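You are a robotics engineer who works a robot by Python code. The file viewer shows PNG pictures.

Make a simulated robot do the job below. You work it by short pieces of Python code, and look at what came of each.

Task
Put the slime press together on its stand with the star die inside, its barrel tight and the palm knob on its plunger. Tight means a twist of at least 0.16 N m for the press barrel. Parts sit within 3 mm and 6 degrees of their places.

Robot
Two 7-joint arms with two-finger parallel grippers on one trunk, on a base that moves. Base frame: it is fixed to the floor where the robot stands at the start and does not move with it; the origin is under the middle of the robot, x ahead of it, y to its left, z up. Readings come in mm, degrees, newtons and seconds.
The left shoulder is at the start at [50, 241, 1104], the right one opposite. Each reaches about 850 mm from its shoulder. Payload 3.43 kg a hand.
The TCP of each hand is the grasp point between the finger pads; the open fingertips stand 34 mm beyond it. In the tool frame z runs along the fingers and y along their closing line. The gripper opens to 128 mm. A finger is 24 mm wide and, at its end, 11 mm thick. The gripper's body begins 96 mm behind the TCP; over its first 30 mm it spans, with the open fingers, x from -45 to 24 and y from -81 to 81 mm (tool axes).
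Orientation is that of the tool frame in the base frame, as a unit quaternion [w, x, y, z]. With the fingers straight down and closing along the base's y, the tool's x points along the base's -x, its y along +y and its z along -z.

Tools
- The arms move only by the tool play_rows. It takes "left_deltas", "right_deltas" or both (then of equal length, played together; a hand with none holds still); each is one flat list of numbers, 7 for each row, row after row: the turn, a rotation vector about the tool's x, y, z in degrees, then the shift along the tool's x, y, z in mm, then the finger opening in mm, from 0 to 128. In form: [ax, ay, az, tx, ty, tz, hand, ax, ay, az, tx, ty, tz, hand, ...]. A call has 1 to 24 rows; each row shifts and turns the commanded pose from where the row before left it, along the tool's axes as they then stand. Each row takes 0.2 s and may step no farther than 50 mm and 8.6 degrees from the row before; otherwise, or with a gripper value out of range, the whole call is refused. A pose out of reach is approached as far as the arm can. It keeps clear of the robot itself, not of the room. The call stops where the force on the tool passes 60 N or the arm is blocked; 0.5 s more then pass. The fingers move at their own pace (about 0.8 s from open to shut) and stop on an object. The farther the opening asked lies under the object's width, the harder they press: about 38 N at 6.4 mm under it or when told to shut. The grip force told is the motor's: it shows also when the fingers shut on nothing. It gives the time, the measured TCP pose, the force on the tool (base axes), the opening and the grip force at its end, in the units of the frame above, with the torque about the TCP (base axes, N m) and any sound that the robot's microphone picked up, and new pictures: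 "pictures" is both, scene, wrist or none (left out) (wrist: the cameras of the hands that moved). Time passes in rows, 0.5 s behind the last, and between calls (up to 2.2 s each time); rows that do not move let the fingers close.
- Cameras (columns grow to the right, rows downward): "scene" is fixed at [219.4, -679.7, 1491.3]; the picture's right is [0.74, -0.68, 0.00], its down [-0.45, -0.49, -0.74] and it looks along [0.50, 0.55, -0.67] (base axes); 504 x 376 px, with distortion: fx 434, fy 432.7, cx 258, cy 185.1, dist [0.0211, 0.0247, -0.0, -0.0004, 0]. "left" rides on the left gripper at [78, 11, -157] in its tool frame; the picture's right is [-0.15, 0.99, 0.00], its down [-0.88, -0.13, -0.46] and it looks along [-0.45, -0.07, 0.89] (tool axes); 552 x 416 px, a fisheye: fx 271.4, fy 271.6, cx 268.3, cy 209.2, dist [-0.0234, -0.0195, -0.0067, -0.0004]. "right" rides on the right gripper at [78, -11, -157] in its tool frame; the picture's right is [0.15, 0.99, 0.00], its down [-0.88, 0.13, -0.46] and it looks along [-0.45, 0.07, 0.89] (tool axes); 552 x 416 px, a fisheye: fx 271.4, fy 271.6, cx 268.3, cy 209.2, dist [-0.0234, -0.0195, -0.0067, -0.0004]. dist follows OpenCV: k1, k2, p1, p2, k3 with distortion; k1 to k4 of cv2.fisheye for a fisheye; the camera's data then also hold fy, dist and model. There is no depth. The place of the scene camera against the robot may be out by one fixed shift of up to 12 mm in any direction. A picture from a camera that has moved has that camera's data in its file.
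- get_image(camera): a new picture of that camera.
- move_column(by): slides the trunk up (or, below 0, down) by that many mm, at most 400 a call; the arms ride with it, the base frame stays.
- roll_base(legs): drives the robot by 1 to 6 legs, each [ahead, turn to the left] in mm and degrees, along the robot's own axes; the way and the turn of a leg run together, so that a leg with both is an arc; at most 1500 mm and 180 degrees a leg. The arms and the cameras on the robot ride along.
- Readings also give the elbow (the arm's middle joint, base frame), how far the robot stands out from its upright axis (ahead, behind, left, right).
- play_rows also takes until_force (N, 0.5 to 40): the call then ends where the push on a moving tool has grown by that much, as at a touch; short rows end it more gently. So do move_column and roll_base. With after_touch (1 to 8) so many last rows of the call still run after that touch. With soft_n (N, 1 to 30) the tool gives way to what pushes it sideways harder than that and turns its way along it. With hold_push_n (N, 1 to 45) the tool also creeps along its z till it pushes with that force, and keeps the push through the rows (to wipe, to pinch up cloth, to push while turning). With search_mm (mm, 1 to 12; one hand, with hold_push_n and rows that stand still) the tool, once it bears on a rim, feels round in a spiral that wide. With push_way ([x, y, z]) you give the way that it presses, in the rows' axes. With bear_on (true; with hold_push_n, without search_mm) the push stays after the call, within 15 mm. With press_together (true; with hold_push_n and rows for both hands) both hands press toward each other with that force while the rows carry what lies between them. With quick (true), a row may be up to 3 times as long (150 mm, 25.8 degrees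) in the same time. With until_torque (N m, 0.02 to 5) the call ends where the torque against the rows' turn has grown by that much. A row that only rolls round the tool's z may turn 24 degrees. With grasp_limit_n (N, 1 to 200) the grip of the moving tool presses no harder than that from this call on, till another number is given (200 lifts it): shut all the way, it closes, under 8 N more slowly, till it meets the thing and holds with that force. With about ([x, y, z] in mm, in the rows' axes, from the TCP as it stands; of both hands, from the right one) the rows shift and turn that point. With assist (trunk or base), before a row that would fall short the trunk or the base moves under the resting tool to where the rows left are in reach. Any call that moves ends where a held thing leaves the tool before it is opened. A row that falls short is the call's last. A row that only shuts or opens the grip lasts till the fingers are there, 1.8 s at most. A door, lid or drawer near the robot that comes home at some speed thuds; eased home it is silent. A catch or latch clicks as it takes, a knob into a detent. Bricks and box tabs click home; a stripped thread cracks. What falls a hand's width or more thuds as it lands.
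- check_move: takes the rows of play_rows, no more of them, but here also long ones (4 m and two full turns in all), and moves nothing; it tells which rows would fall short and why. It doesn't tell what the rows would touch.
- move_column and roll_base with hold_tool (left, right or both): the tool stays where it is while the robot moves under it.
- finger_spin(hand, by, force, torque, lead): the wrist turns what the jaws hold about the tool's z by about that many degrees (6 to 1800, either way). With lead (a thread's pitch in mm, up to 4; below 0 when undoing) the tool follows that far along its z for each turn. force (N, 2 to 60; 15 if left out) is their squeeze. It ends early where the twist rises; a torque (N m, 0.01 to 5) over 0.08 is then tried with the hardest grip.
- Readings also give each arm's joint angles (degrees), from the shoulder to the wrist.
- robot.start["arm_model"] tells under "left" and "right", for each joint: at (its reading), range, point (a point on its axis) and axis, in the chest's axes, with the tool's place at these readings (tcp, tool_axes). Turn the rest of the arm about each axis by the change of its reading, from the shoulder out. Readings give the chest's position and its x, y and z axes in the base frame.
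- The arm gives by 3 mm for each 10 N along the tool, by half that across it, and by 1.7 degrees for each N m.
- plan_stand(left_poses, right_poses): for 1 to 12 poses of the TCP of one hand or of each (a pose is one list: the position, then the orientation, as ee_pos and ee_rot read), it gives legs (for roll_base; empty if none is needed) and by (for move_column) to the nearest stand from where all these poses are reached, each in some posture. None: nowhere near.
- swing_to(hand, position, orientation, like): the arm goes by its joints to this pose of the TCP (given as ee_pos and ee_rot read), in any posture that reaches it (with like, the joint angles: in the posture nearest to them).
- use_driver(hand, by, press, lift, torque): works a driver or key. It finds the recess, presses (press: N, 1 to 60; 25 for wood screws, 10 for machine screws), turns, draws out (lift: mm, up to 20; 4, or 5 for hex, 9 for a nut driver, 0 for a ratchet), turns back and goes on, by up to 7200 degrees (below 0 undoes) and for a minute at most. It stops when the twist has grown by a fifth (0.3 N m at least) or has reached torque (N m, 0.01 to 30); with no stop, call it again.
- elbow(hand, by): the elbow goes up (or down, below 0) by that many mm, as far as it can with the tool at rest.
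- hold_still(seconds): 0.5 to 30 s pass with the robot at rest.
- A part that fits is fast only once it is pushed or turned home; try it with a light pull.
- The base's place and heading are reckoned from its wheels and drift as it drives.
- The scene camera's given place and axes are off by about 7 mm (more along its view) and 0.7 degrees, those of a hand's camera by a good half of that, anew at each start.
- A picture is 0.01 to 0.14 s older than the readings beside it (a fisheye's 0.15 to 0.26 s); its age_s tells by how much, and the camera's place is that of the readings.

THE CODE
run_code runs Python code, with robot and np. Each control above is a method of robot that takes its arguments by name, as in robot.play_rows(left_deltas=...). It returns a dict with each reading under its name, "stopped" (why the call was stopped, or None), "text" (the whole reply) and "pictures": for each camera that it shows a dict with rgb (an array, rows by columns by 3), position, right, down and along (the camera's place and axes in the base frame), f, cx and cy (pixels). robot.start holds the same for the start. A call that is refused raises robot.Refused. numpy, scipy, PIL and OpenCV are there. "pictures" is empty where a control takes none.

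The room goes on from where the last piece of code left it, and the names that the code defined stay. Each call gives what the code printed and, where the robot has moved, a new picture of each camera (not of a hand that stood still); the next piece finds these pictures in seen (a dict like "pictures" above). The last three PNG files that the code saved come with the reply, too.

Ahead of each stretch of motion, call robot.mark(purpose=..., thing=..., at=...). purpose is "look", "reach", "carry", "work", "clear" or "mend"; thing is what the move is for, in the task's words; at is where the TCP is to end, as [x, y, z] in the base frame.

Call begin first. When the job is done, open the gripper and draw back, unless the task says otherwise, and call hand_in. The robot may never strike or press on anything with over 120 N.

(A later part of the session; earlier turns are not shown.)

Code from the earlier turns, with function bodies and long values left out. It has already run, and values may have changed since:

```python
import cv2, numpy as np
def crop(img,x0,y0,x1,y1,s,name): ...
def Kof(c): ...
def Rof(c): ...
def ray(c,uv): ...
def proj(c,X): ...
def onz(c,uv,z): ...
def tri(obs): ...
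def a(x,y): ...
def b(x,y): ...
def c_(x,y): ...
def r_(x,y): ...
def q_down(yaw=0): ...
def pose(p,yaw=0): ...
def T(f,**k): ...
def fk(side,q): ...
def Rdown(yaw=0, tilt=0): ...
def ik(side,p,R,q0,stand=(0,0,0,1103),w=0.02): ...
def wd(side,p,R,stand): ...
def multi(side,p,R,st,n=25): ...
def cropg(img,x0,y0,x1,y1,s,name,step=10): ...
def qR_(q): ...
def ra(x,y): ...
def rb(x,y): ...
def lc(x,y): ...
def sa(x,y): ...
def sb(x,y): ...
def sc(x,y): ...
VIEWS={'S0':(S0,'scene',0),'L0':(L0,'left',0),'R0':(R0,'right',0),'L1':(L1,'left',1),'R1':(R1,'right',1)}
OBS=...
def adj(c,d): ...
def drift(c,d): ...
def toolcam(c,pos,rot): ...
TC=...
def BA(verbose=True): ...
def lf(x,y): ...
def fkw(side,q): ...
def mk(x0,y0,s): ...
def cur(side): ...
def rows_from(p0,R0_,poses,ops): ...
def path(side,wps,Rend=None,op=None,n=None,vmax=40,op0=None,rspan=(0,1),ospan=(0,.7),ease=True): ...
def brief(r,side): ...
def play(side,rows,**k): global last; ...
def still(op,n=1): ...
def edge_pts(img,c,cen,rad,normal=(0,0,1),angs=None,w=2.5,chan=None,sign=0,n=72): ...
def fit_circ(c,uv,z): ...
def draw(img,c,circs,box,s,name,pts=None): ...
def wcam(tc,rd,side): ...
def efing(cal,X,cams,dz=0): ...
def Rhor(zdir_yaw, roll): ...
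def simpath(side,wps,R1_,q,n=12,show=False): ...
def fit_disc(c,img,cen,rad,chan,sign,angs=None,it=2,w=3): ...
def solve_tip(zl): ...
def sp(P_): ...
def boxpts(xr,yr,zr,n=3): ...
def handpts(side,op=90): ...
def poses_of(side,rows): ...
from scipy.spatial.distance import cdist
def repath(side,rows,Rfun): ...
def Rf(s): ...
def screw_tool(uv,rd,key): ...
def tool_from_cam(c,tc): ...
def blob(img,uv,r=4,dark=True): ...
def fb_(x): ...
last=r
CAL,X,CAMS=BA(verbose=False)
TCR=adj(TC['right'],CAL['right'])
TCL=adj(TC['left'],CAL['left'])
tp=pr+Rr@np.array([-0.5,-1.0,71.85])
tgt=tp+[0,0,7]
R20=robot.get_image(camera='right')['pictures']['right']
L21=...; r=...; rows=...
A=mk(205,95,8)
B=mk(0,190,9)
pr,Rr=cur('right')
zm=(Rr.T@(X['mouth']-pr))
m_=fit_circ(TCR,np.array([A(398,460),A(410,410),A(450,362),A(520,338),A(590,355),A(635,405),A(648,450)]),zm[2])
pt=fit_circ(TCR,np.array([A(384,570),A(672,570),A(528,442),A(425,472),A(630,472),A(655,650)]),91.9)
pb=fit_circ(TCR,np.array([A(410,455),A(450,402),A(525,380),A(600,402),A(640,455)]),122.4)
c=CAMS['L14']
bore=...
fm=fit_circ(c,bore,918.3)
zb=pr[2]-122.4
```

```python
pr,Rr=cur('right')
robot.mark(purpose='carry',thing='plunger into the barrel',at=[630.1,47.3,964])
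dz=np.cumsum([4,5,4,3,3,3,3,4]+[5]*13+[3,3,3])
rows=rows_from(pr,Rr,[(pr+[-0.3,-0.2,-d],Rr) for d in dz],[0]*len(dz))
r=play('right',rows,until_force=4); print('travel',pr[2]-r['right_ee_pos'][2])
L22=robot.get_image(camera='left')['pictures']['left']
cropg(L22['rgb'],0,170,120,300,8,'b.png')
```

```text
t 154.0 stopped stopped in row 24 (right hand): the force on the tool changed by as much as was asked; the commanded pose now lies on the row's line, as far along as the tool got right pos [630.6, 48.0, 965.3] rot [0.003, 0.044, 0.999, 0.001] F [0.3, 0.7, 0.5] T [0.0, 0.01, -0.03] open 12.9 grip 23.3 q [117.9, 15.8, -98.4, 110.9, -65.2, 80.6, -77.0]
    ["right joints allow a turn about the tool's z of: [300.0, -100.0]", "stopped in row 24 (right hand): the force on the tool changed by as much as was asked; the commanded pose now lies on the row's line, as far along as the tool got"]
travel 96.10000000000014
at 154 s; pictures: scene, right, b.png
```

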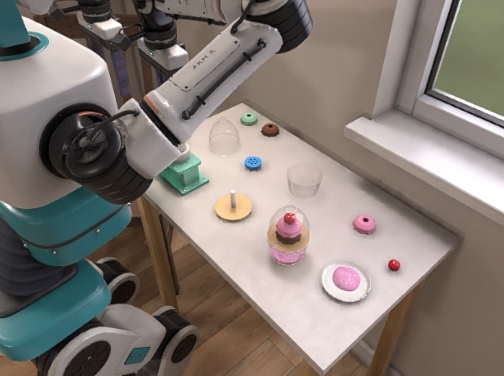

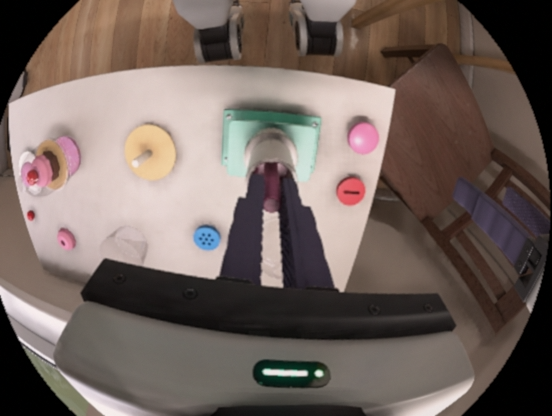

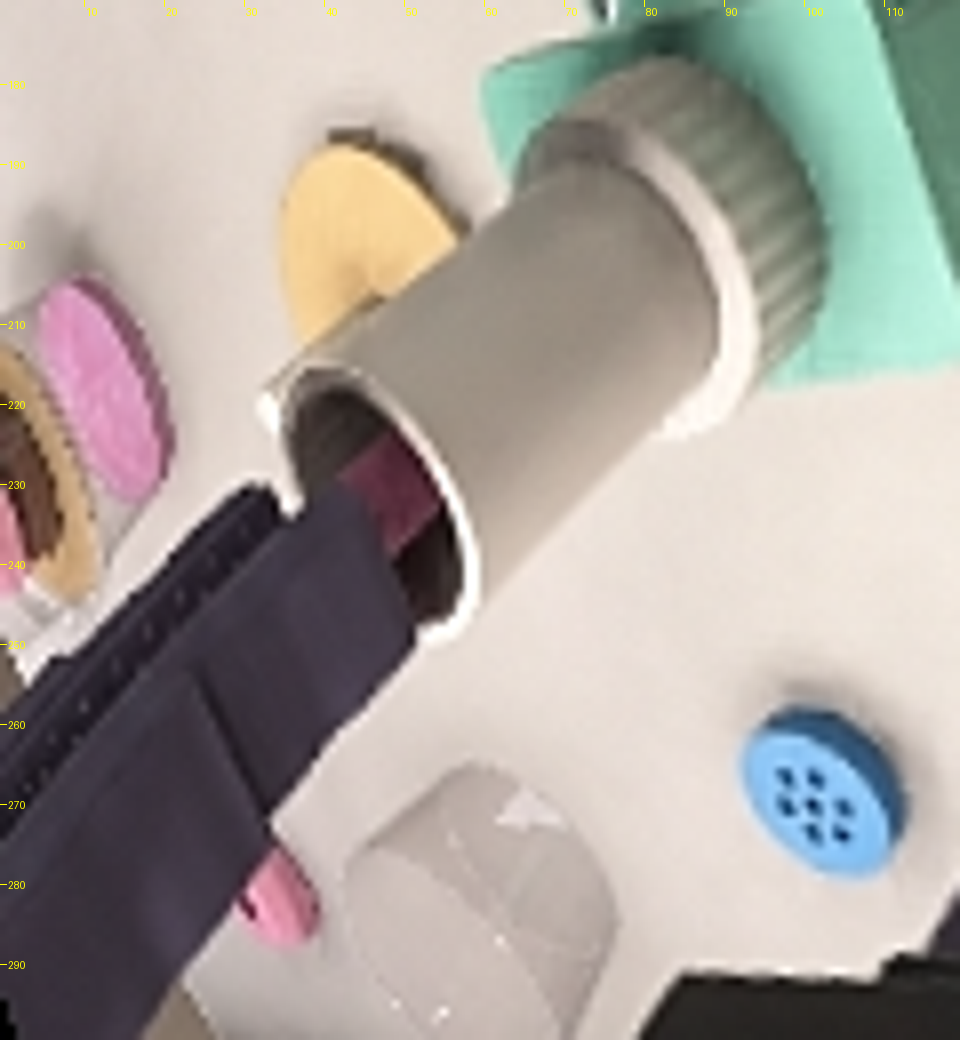

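```python
pr,Rr=cur('right')
robot.mark(purpose='clear',thing='plunger',at=[640,-215,1030])
r=play('right',still(50,1))
pr,Rr=cur('right')
rowsR=path('right',[pr+[0,0,30],pr+[0,-12,62],[636,-100,1038],[640,-215,1030]],Rend=Rdown(15),op=50,n=16,rspan=(.2,.9))
rowsL=still(90,3)+path('left',[[615,215,915],[612,174,870],[612,172.7,850]],Rend=Rdown(-60),op=76,op0=90,n=13,rspan=(0,.85),ospan=(0,.1))
print(np.abs(np.array(rowsL).reshape(-1,7)).max(0).round(1),np.array(rowsL).reshape(-1,7)[:,6].round(0))
press=np.array([[631+22*np.cos(t),49+22*np.sin(t),z] for t in np.arange(0,6.3,.5) for z in (830,860,890,918)]+[[631,49,940],[631,49,958]]+[[x,95,821] for x in (595,630,665)])
for (p,R),(p2,R2_) in zip(poses_of('right',rowsR),poses_of('left',rowsL)):
    a_=p+handpts('right',50)@R.T; b_=p2+handpts('left',80)@R2_.T
    print(p.round(0),p2.round(0),'gap',cdist(a_,b_).min().round(0),'left-press',cdist(b_,press).min().round(0))
ck=T(robot.check_move,left_deltas=rowsL,right_deltas=rowsR)
```

```text
t 154.8 stopped None right pos [630.6, 47.9, 965.3] rot [0.003, 0.044, 0.999, 0.001] F [-0.3, 1.0, 0.4] T [-0.01, 0.0, 0.01] open 49.6 grip 0.1 q [117.9, 15.8, -98.4, 110.9, -65.2, 80.6, -77.0]
    ["right joints allow a turn about the tool's z of: [300.0, -100.0]"]
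[ 0.   0.   6.7  7.6 15.1 13.6 90. ] [90. 90. 90. 86. 77. 76. 76. 76. 76. 76. 76. 76. 76. 76. 76. 76.]
[631.  48. 972.] [620. 294. 947.] gap 82.0 left-press 168.0
[631.  48. 987.] [620. 294. 947.] gap 83.0 left-press 168.0
[ 631.   46. 1008.] [620. 294. 947.] gap 84.0 left-press 168.0
[ 631.   33. 1028.] [620. 289. 946.] gap 96.0 left-press 162.0
[ 631.    9. 1033.] [619. 278. 943.] gap 110.0 left-press 151.0
[ 632.  -15. 1035.] [618. 263. 939.] gap 120.0 left-press 137.0
[ 633.  -40. 1037.] [617. 248. 933.] gap 132.0 left-press 124.0
[ 635.  -64. 1037.] [616. 233. 926.] gap 147.0 left-press 110.0
[ 636.  -89. 1038.] [615. 220. 918.] gap 163.0 left-press 96.0
[ 636. -114. 1038.] [614. 206. 909.] gap 182.0 left-press 82.0
[ 637. -138. 1037.] [613. 194. 899.] gap 195.0 left-press 70.0
[ 638. -163. 1036.] [613. 182. 888.] gap 207.0 left-press 59.0
[ 639. -183. 1034.] [612. 175. 874.] gap 220.0 left-press 52.0
[ 639. -199. 1032.] [612. 173. 862.] gap 235.0 left-press 48.0
[ 640. -210. 1031.] [612. 173. 854.] gap 245.0 left-press 47.0
[ 640. -215. 1030.] [612. 173. 850.] gap 250.0 left-press 47.0
every row is in reach
at 155 s; pictures: scene, right
```

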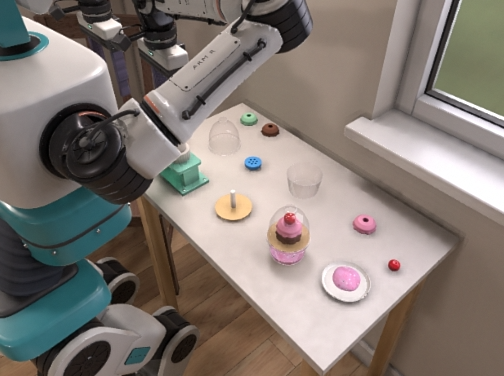

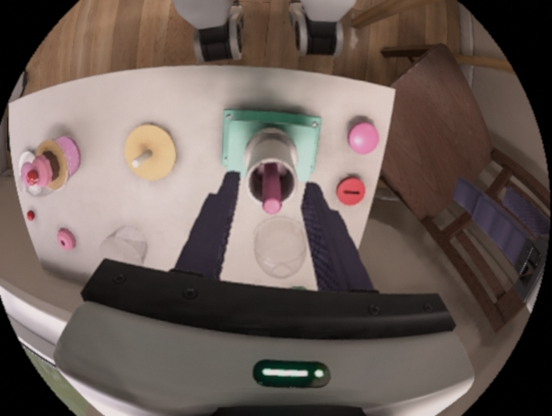

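```python
R23=seen['right']; rd23=last
rowsL=np.array(rowsL).reshape(-1,7); rowsL[3:,6]=78; rowsL=[float(v) for v in rowsL.ravel()]
robot.mark(purpose='reach',thing='palm knob (right hand draws back)',at=[612,172.7,850])
r=robot.play_rows(left_deltas=rowsL,right_deltas=rowsR); last=r; brief(r,'right'); brief(r,'left')
R24=robot.get_image(camera='right')['pictures']['right']; L24=robot.get_image(camera='left')['pictures']['left']; rd24=last
cropg(L24['rgb'],200,110,340,240,8,'a.png')
cropg(R24['rgb'],380,110,552,300,6,'b.png')
```

```text
t 158.5 stopped None right pos [640.9, -214.3, 1030.1] rot [-0.002, -0.132, 0.991, 0.0] F [-0.9, -0.8, 0.9] T [0.0, 0.01, -0.02] open 49.6 grip 0.1 q [119.0, 66.9, -87.9, 126.6, -62.8, 105.8, -124.6]
    ["left joints allow a turn about the tool's z of: [190.0, -150.0]", "right joints allow a turn about the tool's z of: [300.0, -50.0]"]
t 158.5 stopped None left pos [612.8, 173.0, 848.0] rot [0.0, 0.5, 0.866, 0.0] F [0.4, 0.2, 0.1] T [-0.03, 0.0, 0.05] open 77.6 grip 0.0 q [85.2, 38.2, -90.0, 127.2, 85.2, -89.8, 22.2]
    ["left joints allow a turn about the tool's z of: [190.0, -150.0]", "right joints allow a turn about the tool's z of: [300.0, -50.0]"]
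at 158 s; pictures: scene, right, left, a.png, b.png
```

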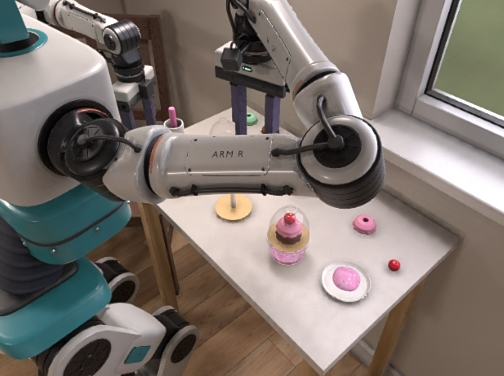

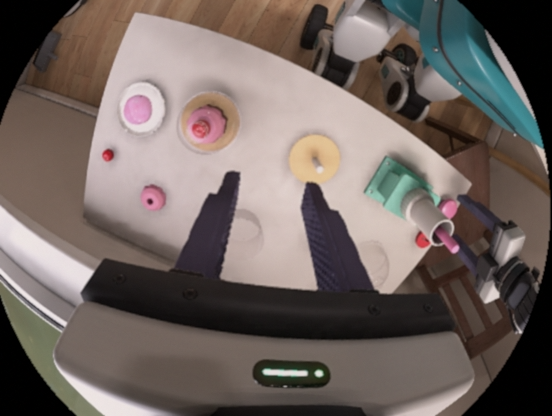

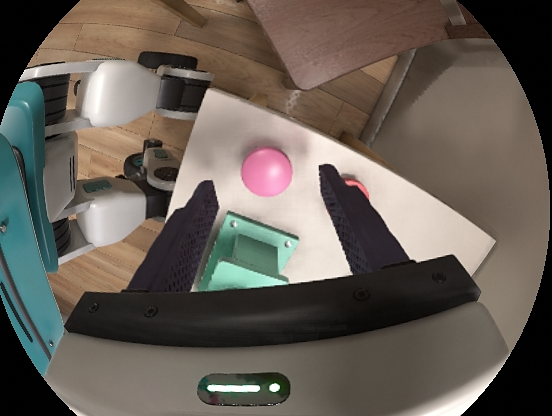

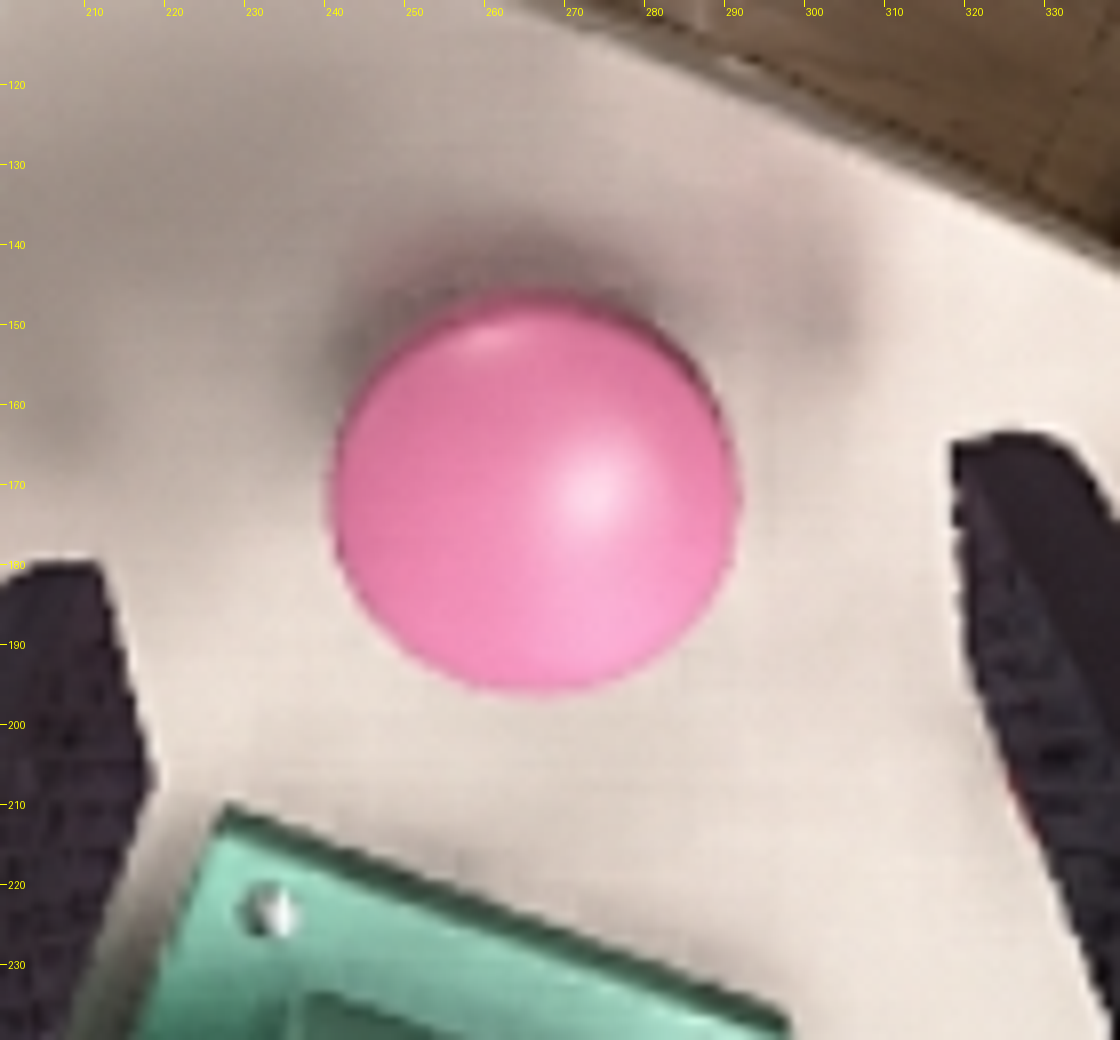

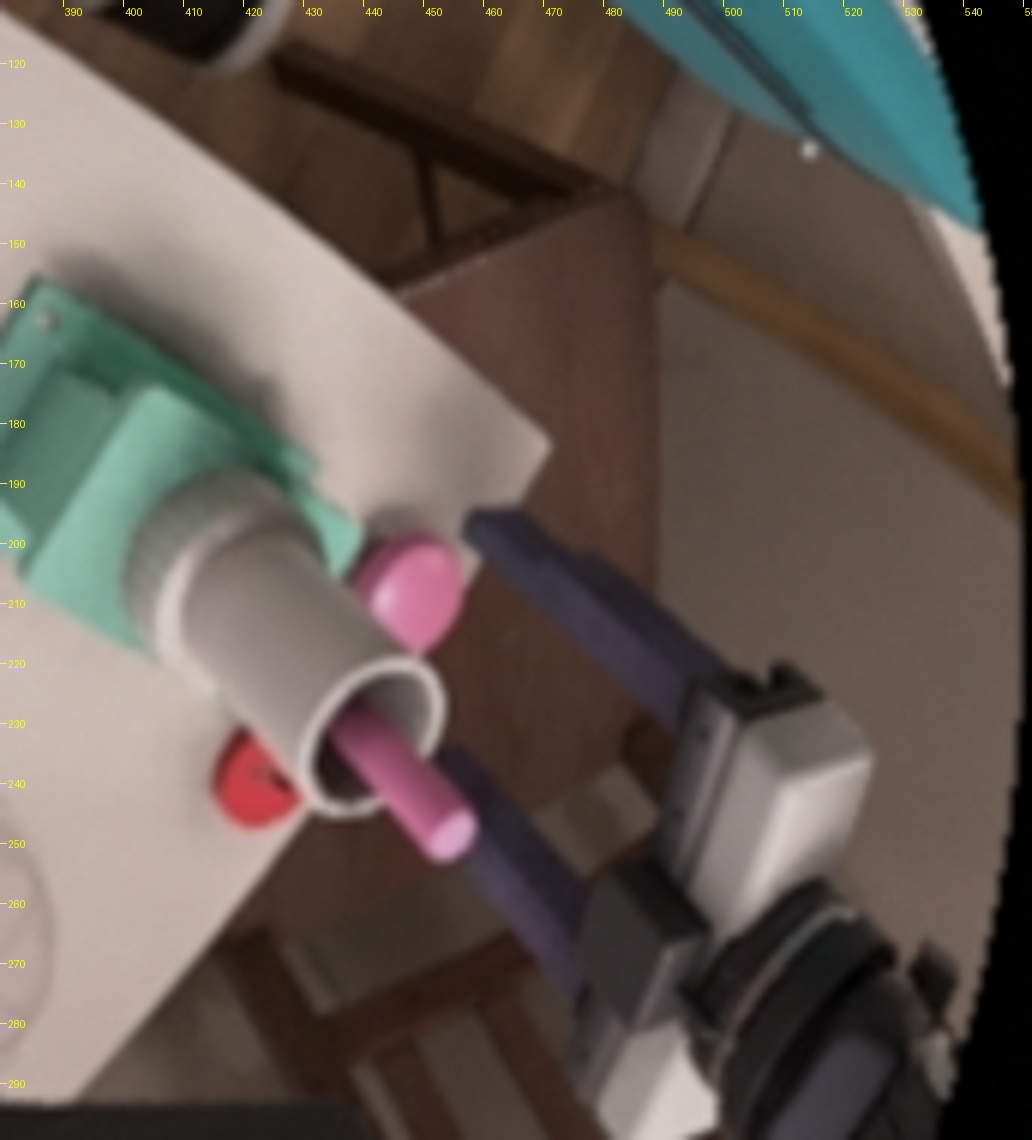

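```python
A=mk(200,110,8)
pl,Rl=cur('left'); zk=(Rl.T@(np.array([612,172.7,781])-pl)); print(zk)
kp=np.array([A(332,490),A(738,490),A(535,308),A(535,697),A(395,358),A(680,360),A(395,640),A(680,640)])
fk_=fit_circ(TCL,kp,zk[2]); print(fk_)
tk=pl+Rl@np.array([fk_[0][0],fk_[0][1],zk[2]]); tgt=np.array([tk[0],tk[1],800.5]); print(tgt)
robot.mark(purpose='reach',thing='palm knob',at=[float(v) for v in tgt])
r=play('left',path('left',[[tgt[0],tgt[1],830],tgt],op=78,n=9)+still(78,1),until_force=5)
L25=robot.get_image(camera='left')['pictures']['left']; R25=robot.get_image(camera='right')['pictures']['right']; rd25=last
cropg(L25['rgb'],200,130,340,250,8,'a.png')
cropg(R25['rgb'],405,175,485,260,12,'b.png')
```

```text
[ 0.14017097 -0.84282388 67.        ]
(array([-1.17729314, -1.18117731, 22.13152312]), np.float64(0.20344229617802295))
[612.36567611 171.38985661 800.5       ]
t 161.2 stopped None left pos [611.6, 170.4, 801.8] rot [0.0, 0.5, 0.866, 0.0] F [0.2, 0.8, 0.5] T [0.0, 0.0, 0.01] open 77.6 grip 0.1 q [79.9, 37.8, -94.1, 125.8, 77.5, -86.3, 22.0]
    ["left joints allow a turn about the tool's z of: [190.0, -150.0]"]
at 161 s; pictures: scene, left, a.png, b.png
```

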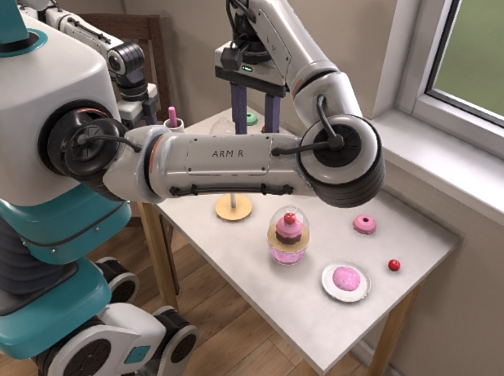

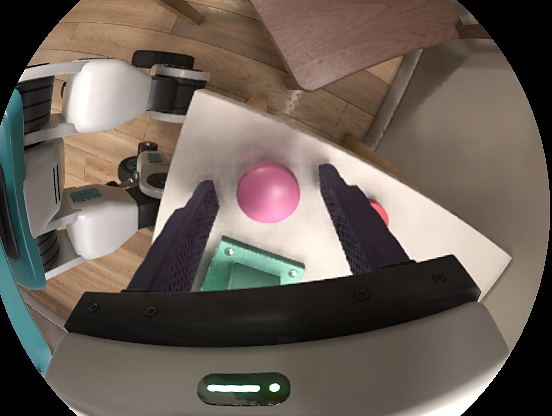

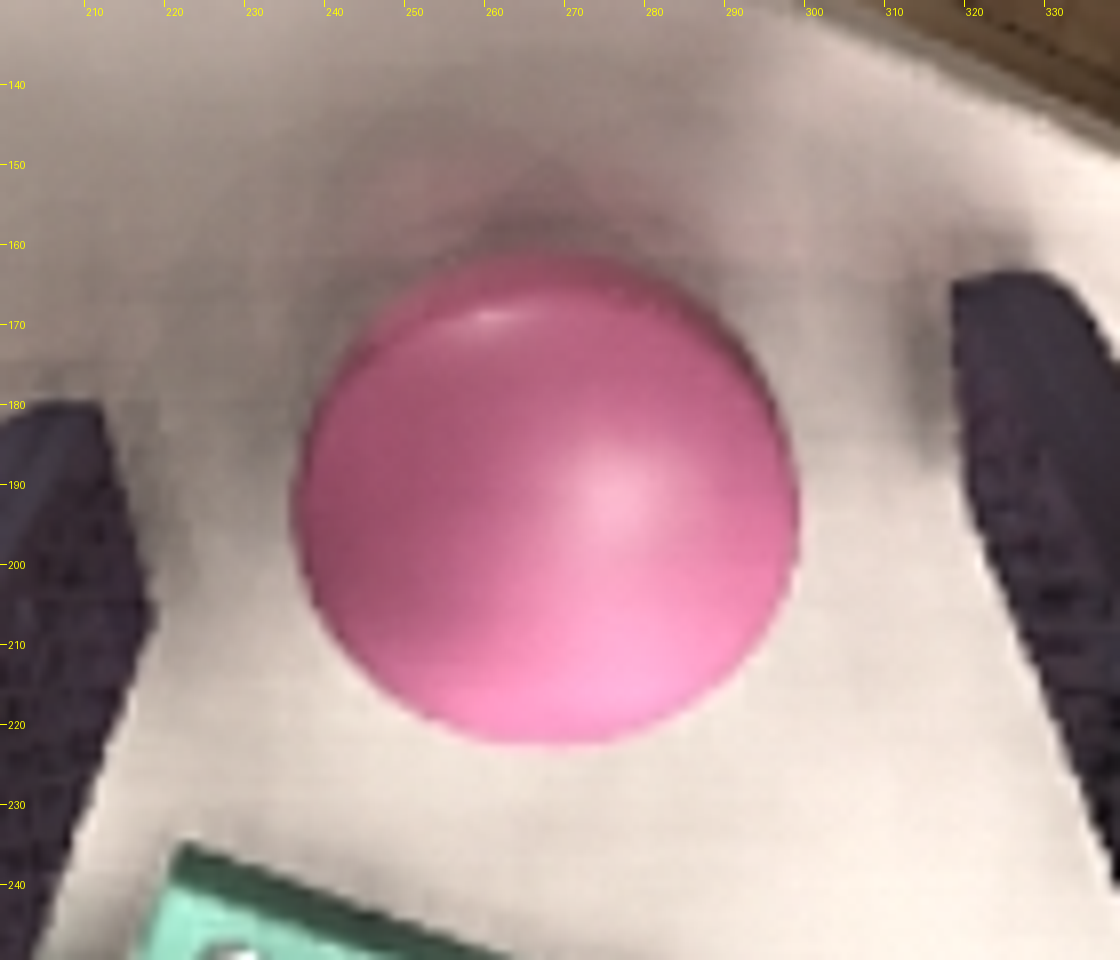

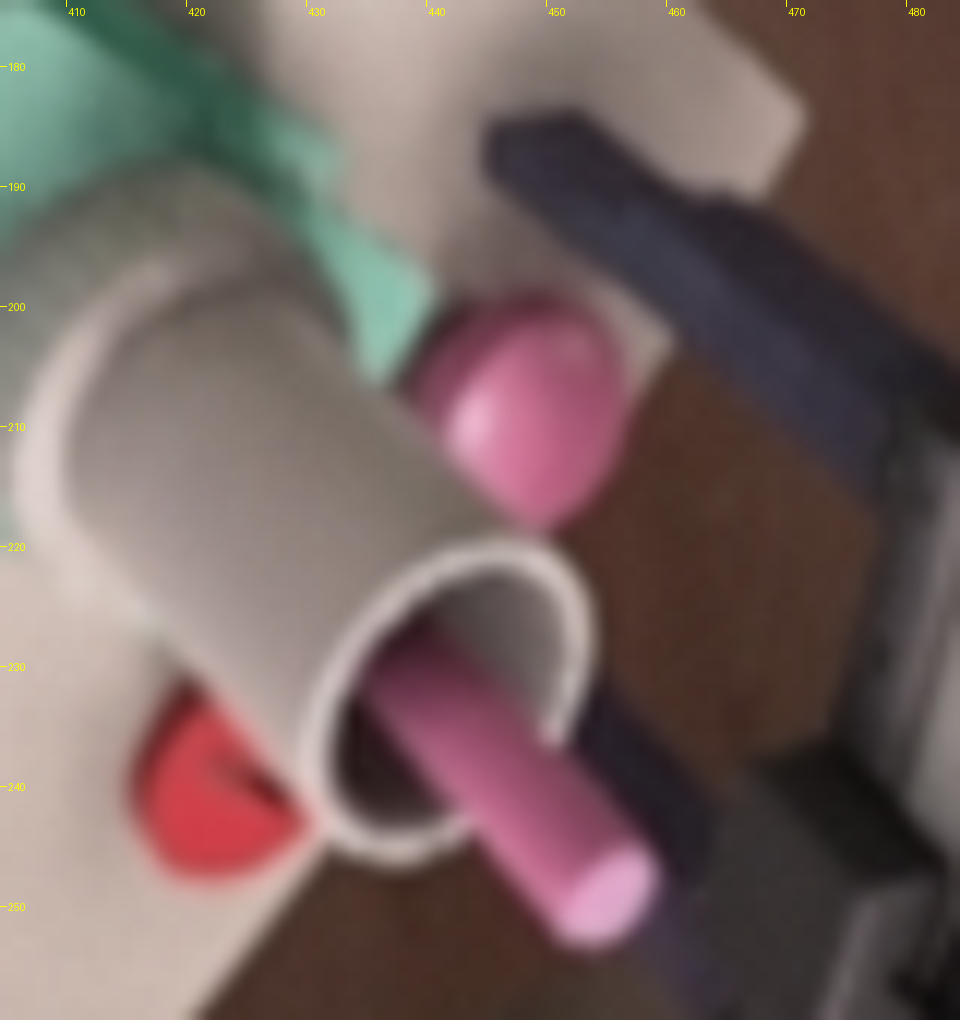

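```python
A=mk(200,130,8);B=mk(405,175,12);B24=mk(380,110,6)
S25=robot.get_image(camera='scene')['pictures']['scene']
kp25=np.array([A(292,510),A(800,510),A(545,296),A(545,745),A(375,345),A(720,350),A(370,675),A(720,675)])
pl,Rl=cur('left'); print('knob in tool',fit_circ(TCL,kp25,pl[2]-781))
r=play('left',still(0,3),grasp_limit_n=30)
if 40<r['left_opening']<47:
    pl,Rl=cur('left'); zgripk=pl[2]
    wps=[pl+[0,2,60],[613,165,960],[622,110,1035],[630,58,1036],[631,49.2,1020]]
    rows=path('left',wps,Rend=Rdown(-10),op=0,n=18,rspan=(.4,.9))
    print(np.abs(np.array(rows).reshape(-1,7)).max(0).round(1))
    pr,Rr=cur('right'); a_=pr+handpts('right',50)@Rr.T
    print([(cdist(p+handpts('left',44)@R.T,press).min().round(0),cdist(p+handpts('left',44)@R.T,a_).min().round(0)) for p,R in poses_of('left',rows)])
    ck=T(robot.check_move,left_deltas=rows)
    if 'every row is in reach' in ck['text']:
        robot.mark(purpose='carry',thing='palm knob onto the plunger',at=[631,49.2,1020])
        r=play('left',rows+still(0,1))
        L26=robot.get_image(camera='left')['pictures']['left']; R26=robot.get_image(camera='right')['pictures']['right']; S26=robot.get_image(camera='scene')['pictures']['scene']; rd26=last
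        cropg(L26['rgb'],205,95,335,230,8,'a.png')
        cropg(R26['rgb'],420,210,510,300,11,'b.png')
        cropg(S26['rgb'],140,55,210,135,12,'c.png')
```

```text
knob in tool (array([-1.83922233,  0.03070196, 22.07560512]), np.float64(0.3949776599314874))
t 163.2 stopped None left pos [611.7, 170.3, 801.8] rot [0.0, 0.5, 0.866, 0.0] F [-0.8, -0.4, -0.4] T [0.0, -0.01, 0.0] open 42.0 grip 29.0 q [79.9, 37.8, -94.1, 125.8, 77.4, -86.3, 22.0]
    ["left joints allow a turn about the tool's z of: [190.0, -150.0]"]
[ 0.   0.   6.9 12.5 18.7 22.6  0. ]
[(np.float64(45.0), np.float64(250.0)), (np.float64(44.0), np.float64(249.0)), (np.float64(48.0), np.float64(248.0)), (np.float64(50.0), np.float64(249.0)), (np.float64(57.0), np.float64(248.0)), (np.float64(70.0), np.float64(247.0)), (np.float64(80.0), np.float64(245.0)), (np.float64(73.0), np.float64(241.0)), (np.float64(68.0), np.float64(229.0)), (np.float64(67.0), np.float64(213.0)), (np.float64(63.0), np.float64(195.0)), (np.float64(56.0), np.float64(175.0)), (np.float64(47.0), np.float64(150.0)), (np.float64(44.0), np.float64(128.0)), (np.float64(47.0), np.float64(111.0)), (np.float64(41.0), np.float64(99.0)), (np.float64(33.0), np.float64(95.0)), (np.float64(28.0), np.float64(94.0))]
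every row is in reach
t 167.1 stopped None left pos [631.9, 50.2, 1018.7] rot [0.001, 0.089, 0.996, 0.0] F [0.0, 0.3, -1.1] T [-0.01, 0.04, 0.0] open 42.0 grip 29.2 q [109.5, 12.9, -81.6, 104.1, 111.6, -97.2, 77.1]
    ["left joints allow a turn about the tool's z of: [250.0, -130.0]"]
at 167 s; pictures: scene, left, a.png, b.png, c.png
```

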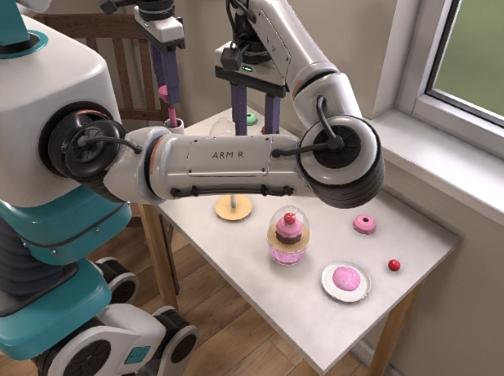

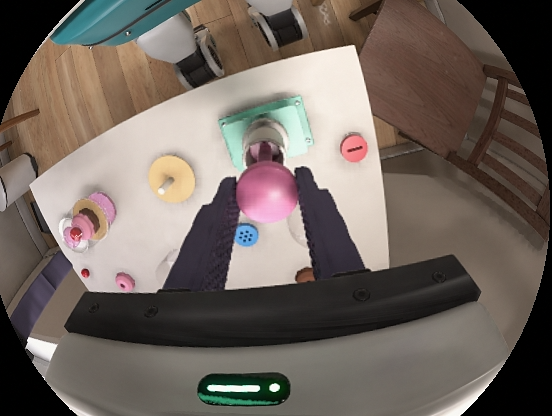

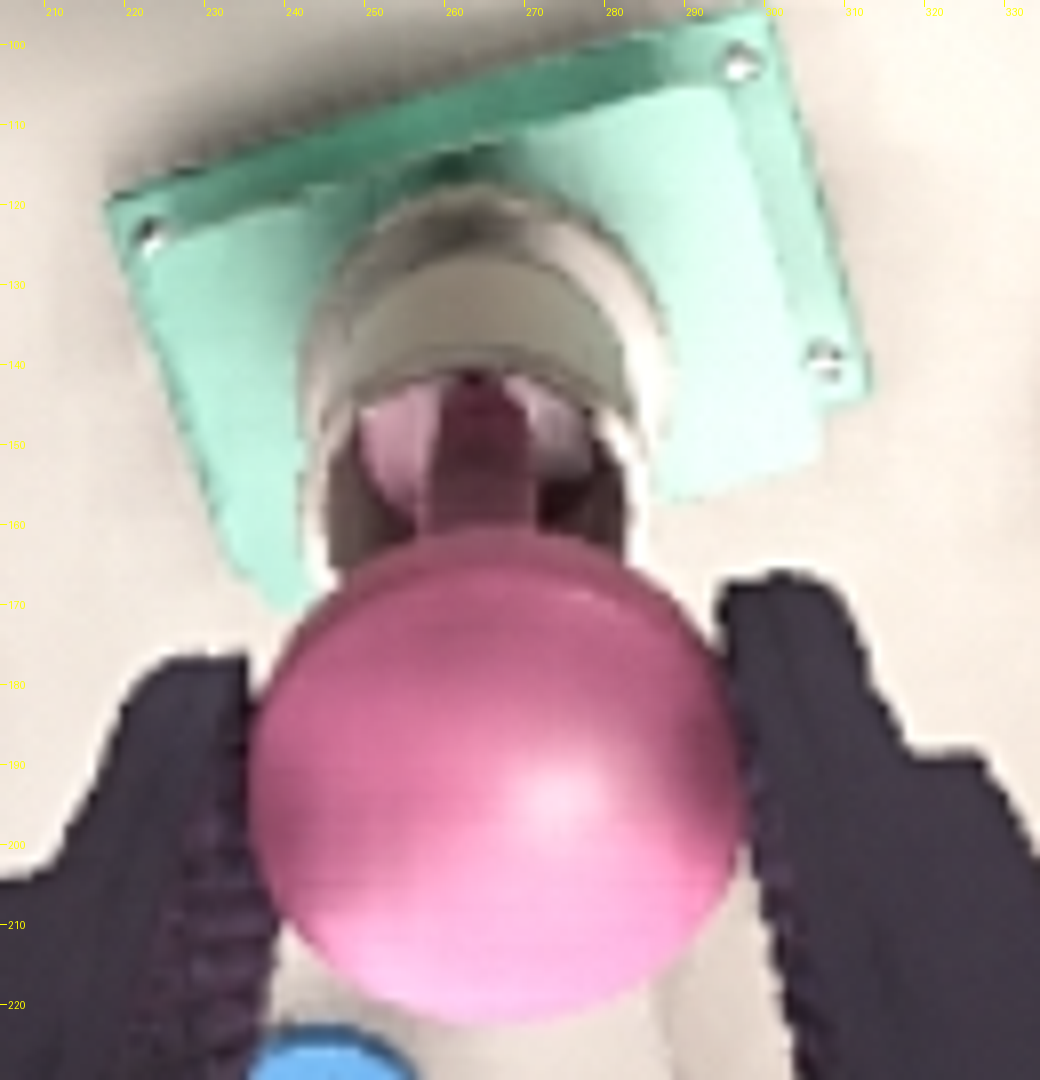

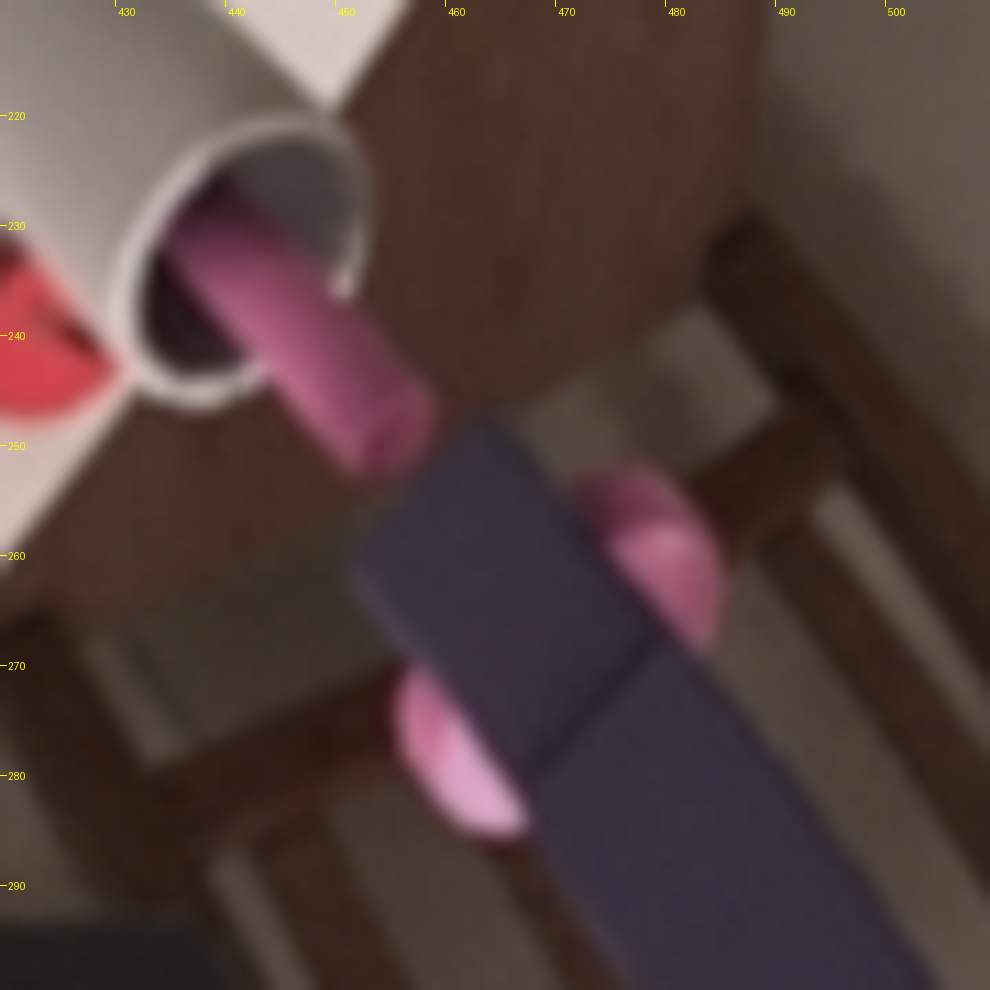

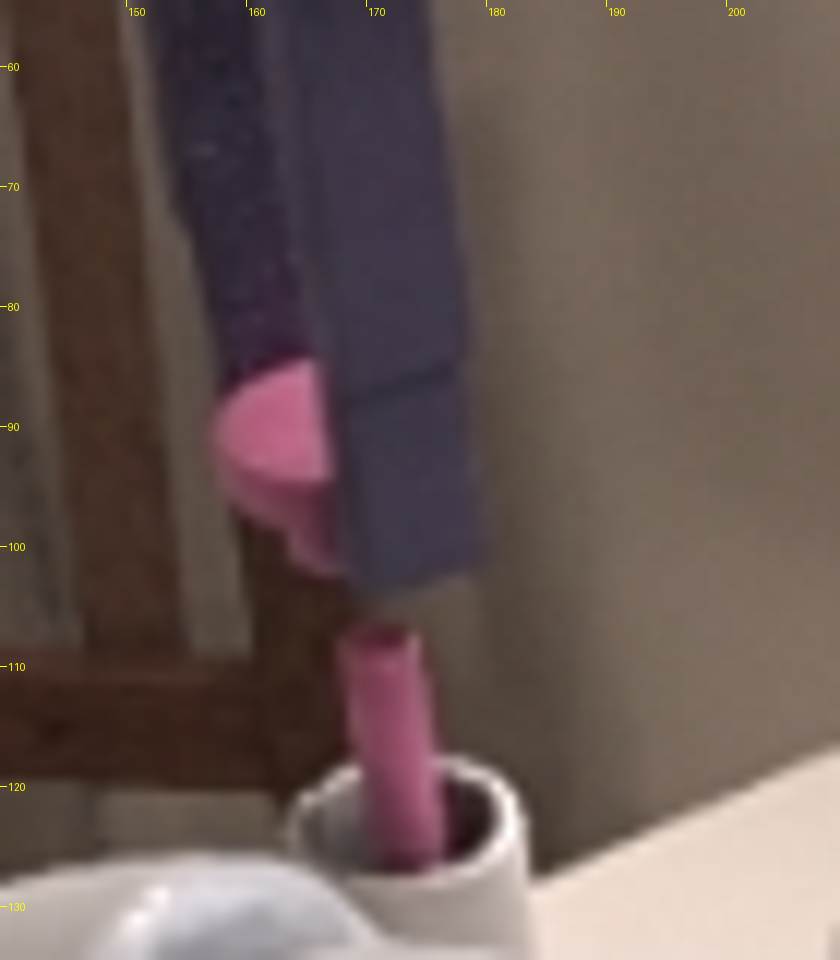

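```python
cropg(L26['rgb'],140,35,380,255,5,'a.png')
cropg(R26['rgb'],90,0,400,215,4,'b.png')
cropg(S25['rgb'],155,95,195,135,20,'c.png')
```

```text
at 167 s; pictures: a.png, b.png, c.png
```

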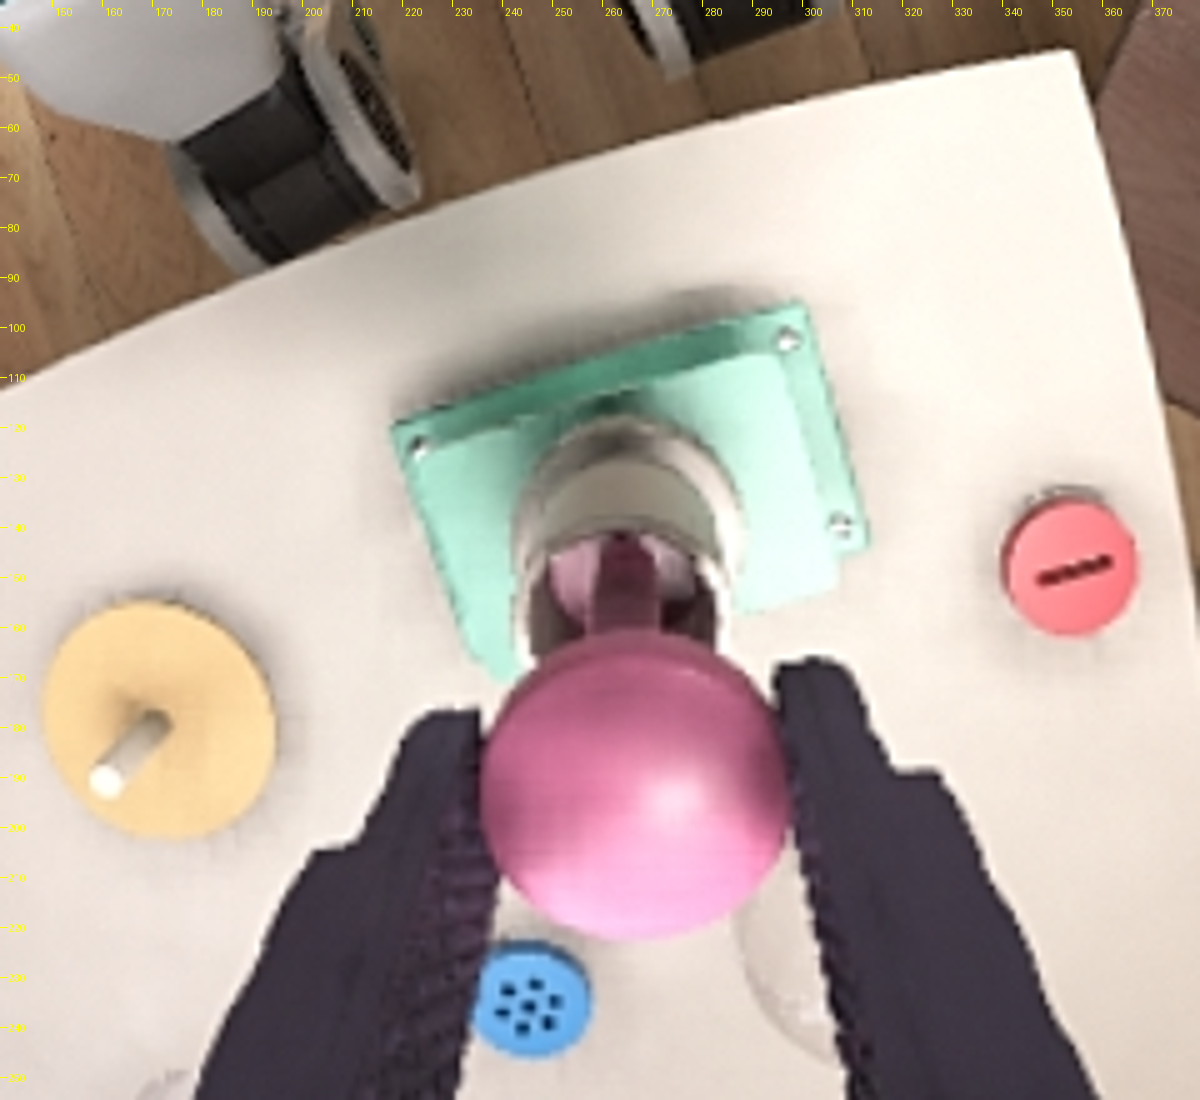

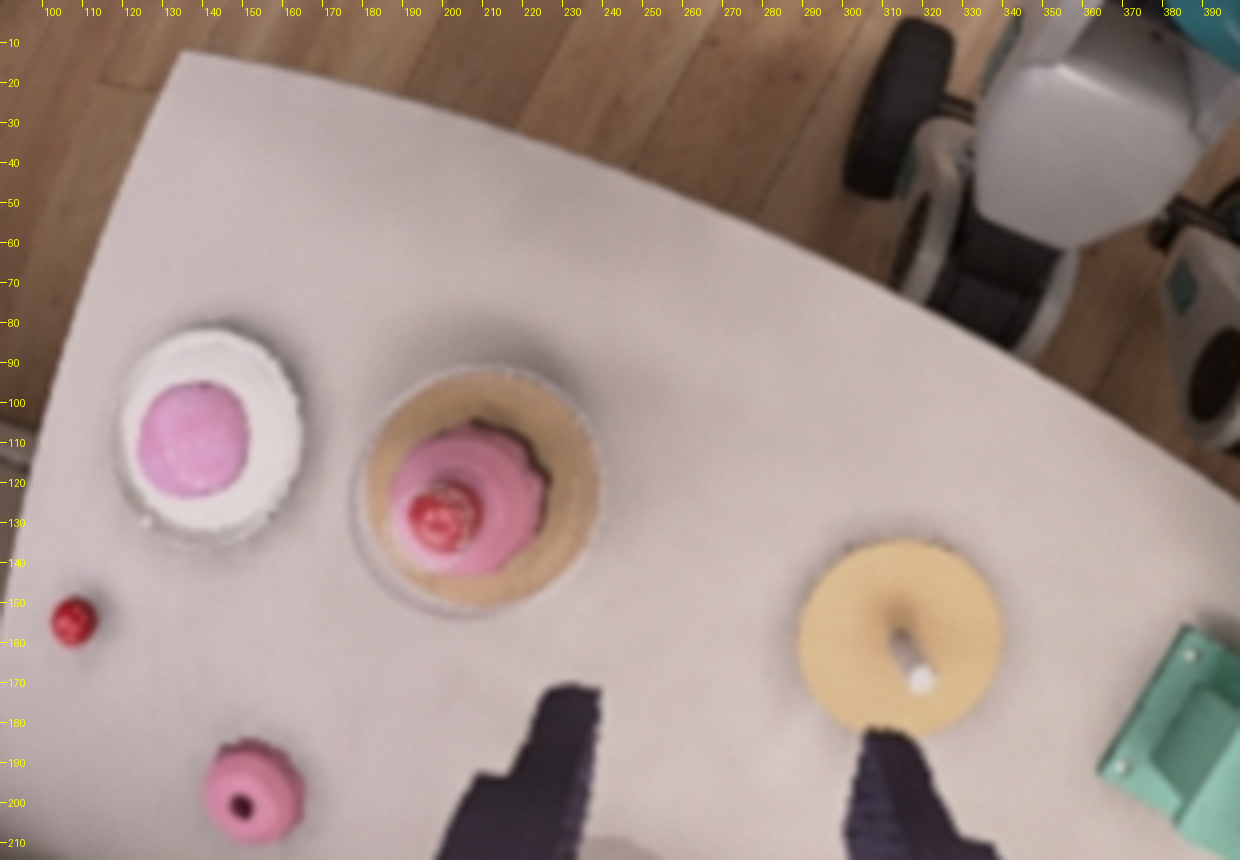

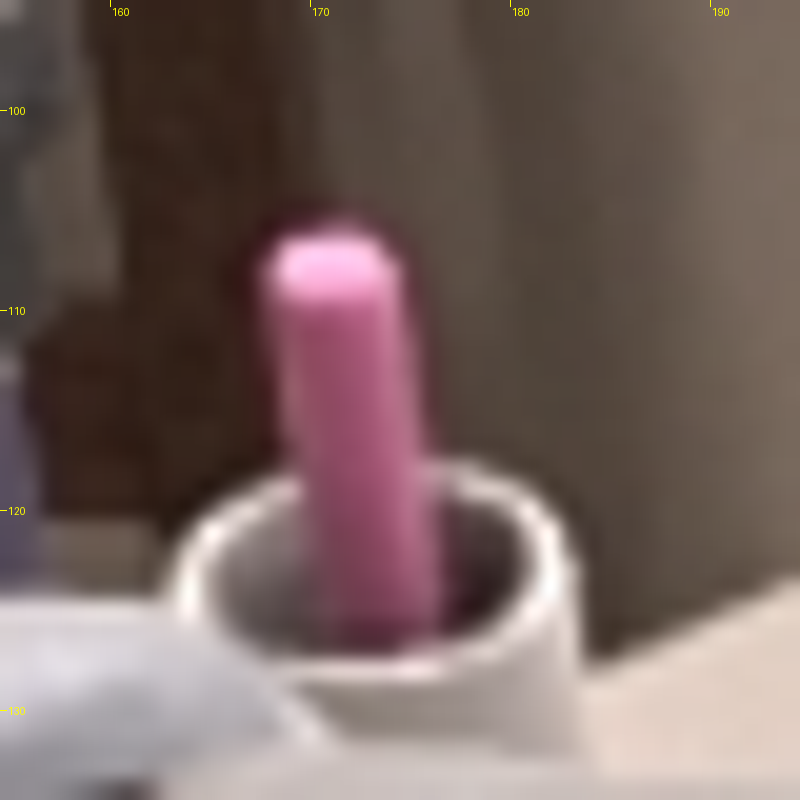

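```python
A=mk(140,35,5);B=mk(90,0,4);C=mk(155,95,20);B25=mk(405,175,12);A8=mk(205,95,8);B11=mk(420,210,11);C12=mk(140,55,12)
VIEWS['L26']=(L26,'left',1);VIEWS['R26']=(R26,'right',1);VIEWS['R23']=(R23,'right',1)
for k,v in {'sNR':A8(151,235),'sNL':A8(739,62),'sFL':A8(824,359),'red':A(1074,571),'blue':A(529,1006),'peg':A(106,781),'cNL':A(1073,49)}.items(): OBS[k]['L26']=v
for k,v in {'cNR':B(181,50),'cherry':B(74,621),'cherry2':B(444,517),'peg':B(921,680),'sNR':B(1192,654),'sFR':B(1122,767),'cNL':B25(806,118)}.items(): OBS[k]['R26']=v
rimR=np.array([B25(500,548),B25(575,590),B25(583,660),B25(556,730),B25(460,830),B25(395,850),B25(330,810),B25(316,745),B25(350,650),B25(420,575)])
f_=fit_circ(adj(R26,CAL['right']),rimR,918.3); OBS['mouth']['R26']=tuple(proj(adj(R26,CAL['right']),[*f_[0][:2],918.3]))
rimL=np.array([A8(330,520),A8(335,460),A8(365,408),A8(420,378),A8(480,368),A8(545,382),A8(600,430),A8(624,490),A8(626,545)])
f_=fit_circ(adj(L26,CAL['left']),rimL,918.3); print(f_); OBS['mouth']['L26']=tuple(proj(adj(L26,CAL['left']),[*f_[0][:2],918.3]))
OBS['mouth']['S0']=C(372,573)
OBS['rod']={'S0':C(333,268),'R26':B25(607,893)}
del VIEWS['R23']
CAL,X,CAMS=BA(verbose=False)
TCR=adj(TC['right'],CAL['right']); TCL=adj(TC['left'],CAL['left'])
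for k in ('neck','mouth','rod'): print(k,X[k].round(1),{v:(proj(CAMS[v],X[k])-OBS[k][v]).round(1).tolist() for v in OBS[k]})
p,R=tool_from_cam(CAMS['L26'],TCL); print('tcp',p.round(1),R[:,2].round(4))
kp26=np.array([A8(247,790),A8(748,790),A8(497,575),A8(495,1025),A8(328,628),A8(670,630),A8(322,955),A8(672,955)])
for z in (19,20.8,23):
    k_=fit_circ(TCL,kp26,z)[0]; print(z,k_.round(2),'hub - rod',(p+R@[k_[0],k_[1],43.5]-X['rod']).round(2))
# rod edges in the left picture
for uv in (A8(417,530),A8(537,530)): print('rod edge',onz(CAMS['L26'],uv,920).round(1))
k_=fit_circ(TCL,kp26,20.8)[0]; kc=p+R@[k_[0],k_[1],20.8]
cs=[(kc,22),(kc-[0,0,9],21),(kc-[0,0,22.7],11),(X['rod'],6.3),(X['mouth'],20)]
draw(R26['rgb'],CAMS['R26'],cs,(420,210,510,300),11,'a.png'); draw(S26['rgb'],CAMS['S0'],cs,(145,70,200,135),14,'b.png')
```

```text
(array([628.88297034,  47.11997183,  18.27268259]), np.float64(0.2610269266593144))
neck [630.8  48.8 831. ] {'S0': [0.1, -0.1], 'L0': [-0.0, 0.6], 'R1': [-0.1, 0.1], 'L1': [-0.3, -0.2], 'R2': [-0.3, -0.0], 'L7': [0.7, -0.5], 'L9': [0.0, 0.0]}
mouth [630.3  48.6 917.9] {'L14': [-0.2, -0.3], 'S0': [-0.1, -0.1], 'R26': [-0.3, 0.1], 'L26': [0.2, 0.1]}
rod [630.5  46.6 959. ] {'S0': [0.0, 0.0], 'R26': [0.0, 0.0]}
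tcp [ 632.4   51.5 1019.1] [ 0.0016  0.     -1.    ]
19 [-1.04 -0.51 21.73] hub - rod [ 2.95  4.16 16.62]
20.8 [-1.83 -0.65 21.95] hub - rod [ 3.71  3.89 16.62]
23 [-2.79 -0.81 22.23] hub - rod [ 4.63  3.56 16.62]
rod edge [629.2  41.2 920. ]
rod edge [633.8  55.  920. ]
at 167 s; pictures: a.png, b.png
```

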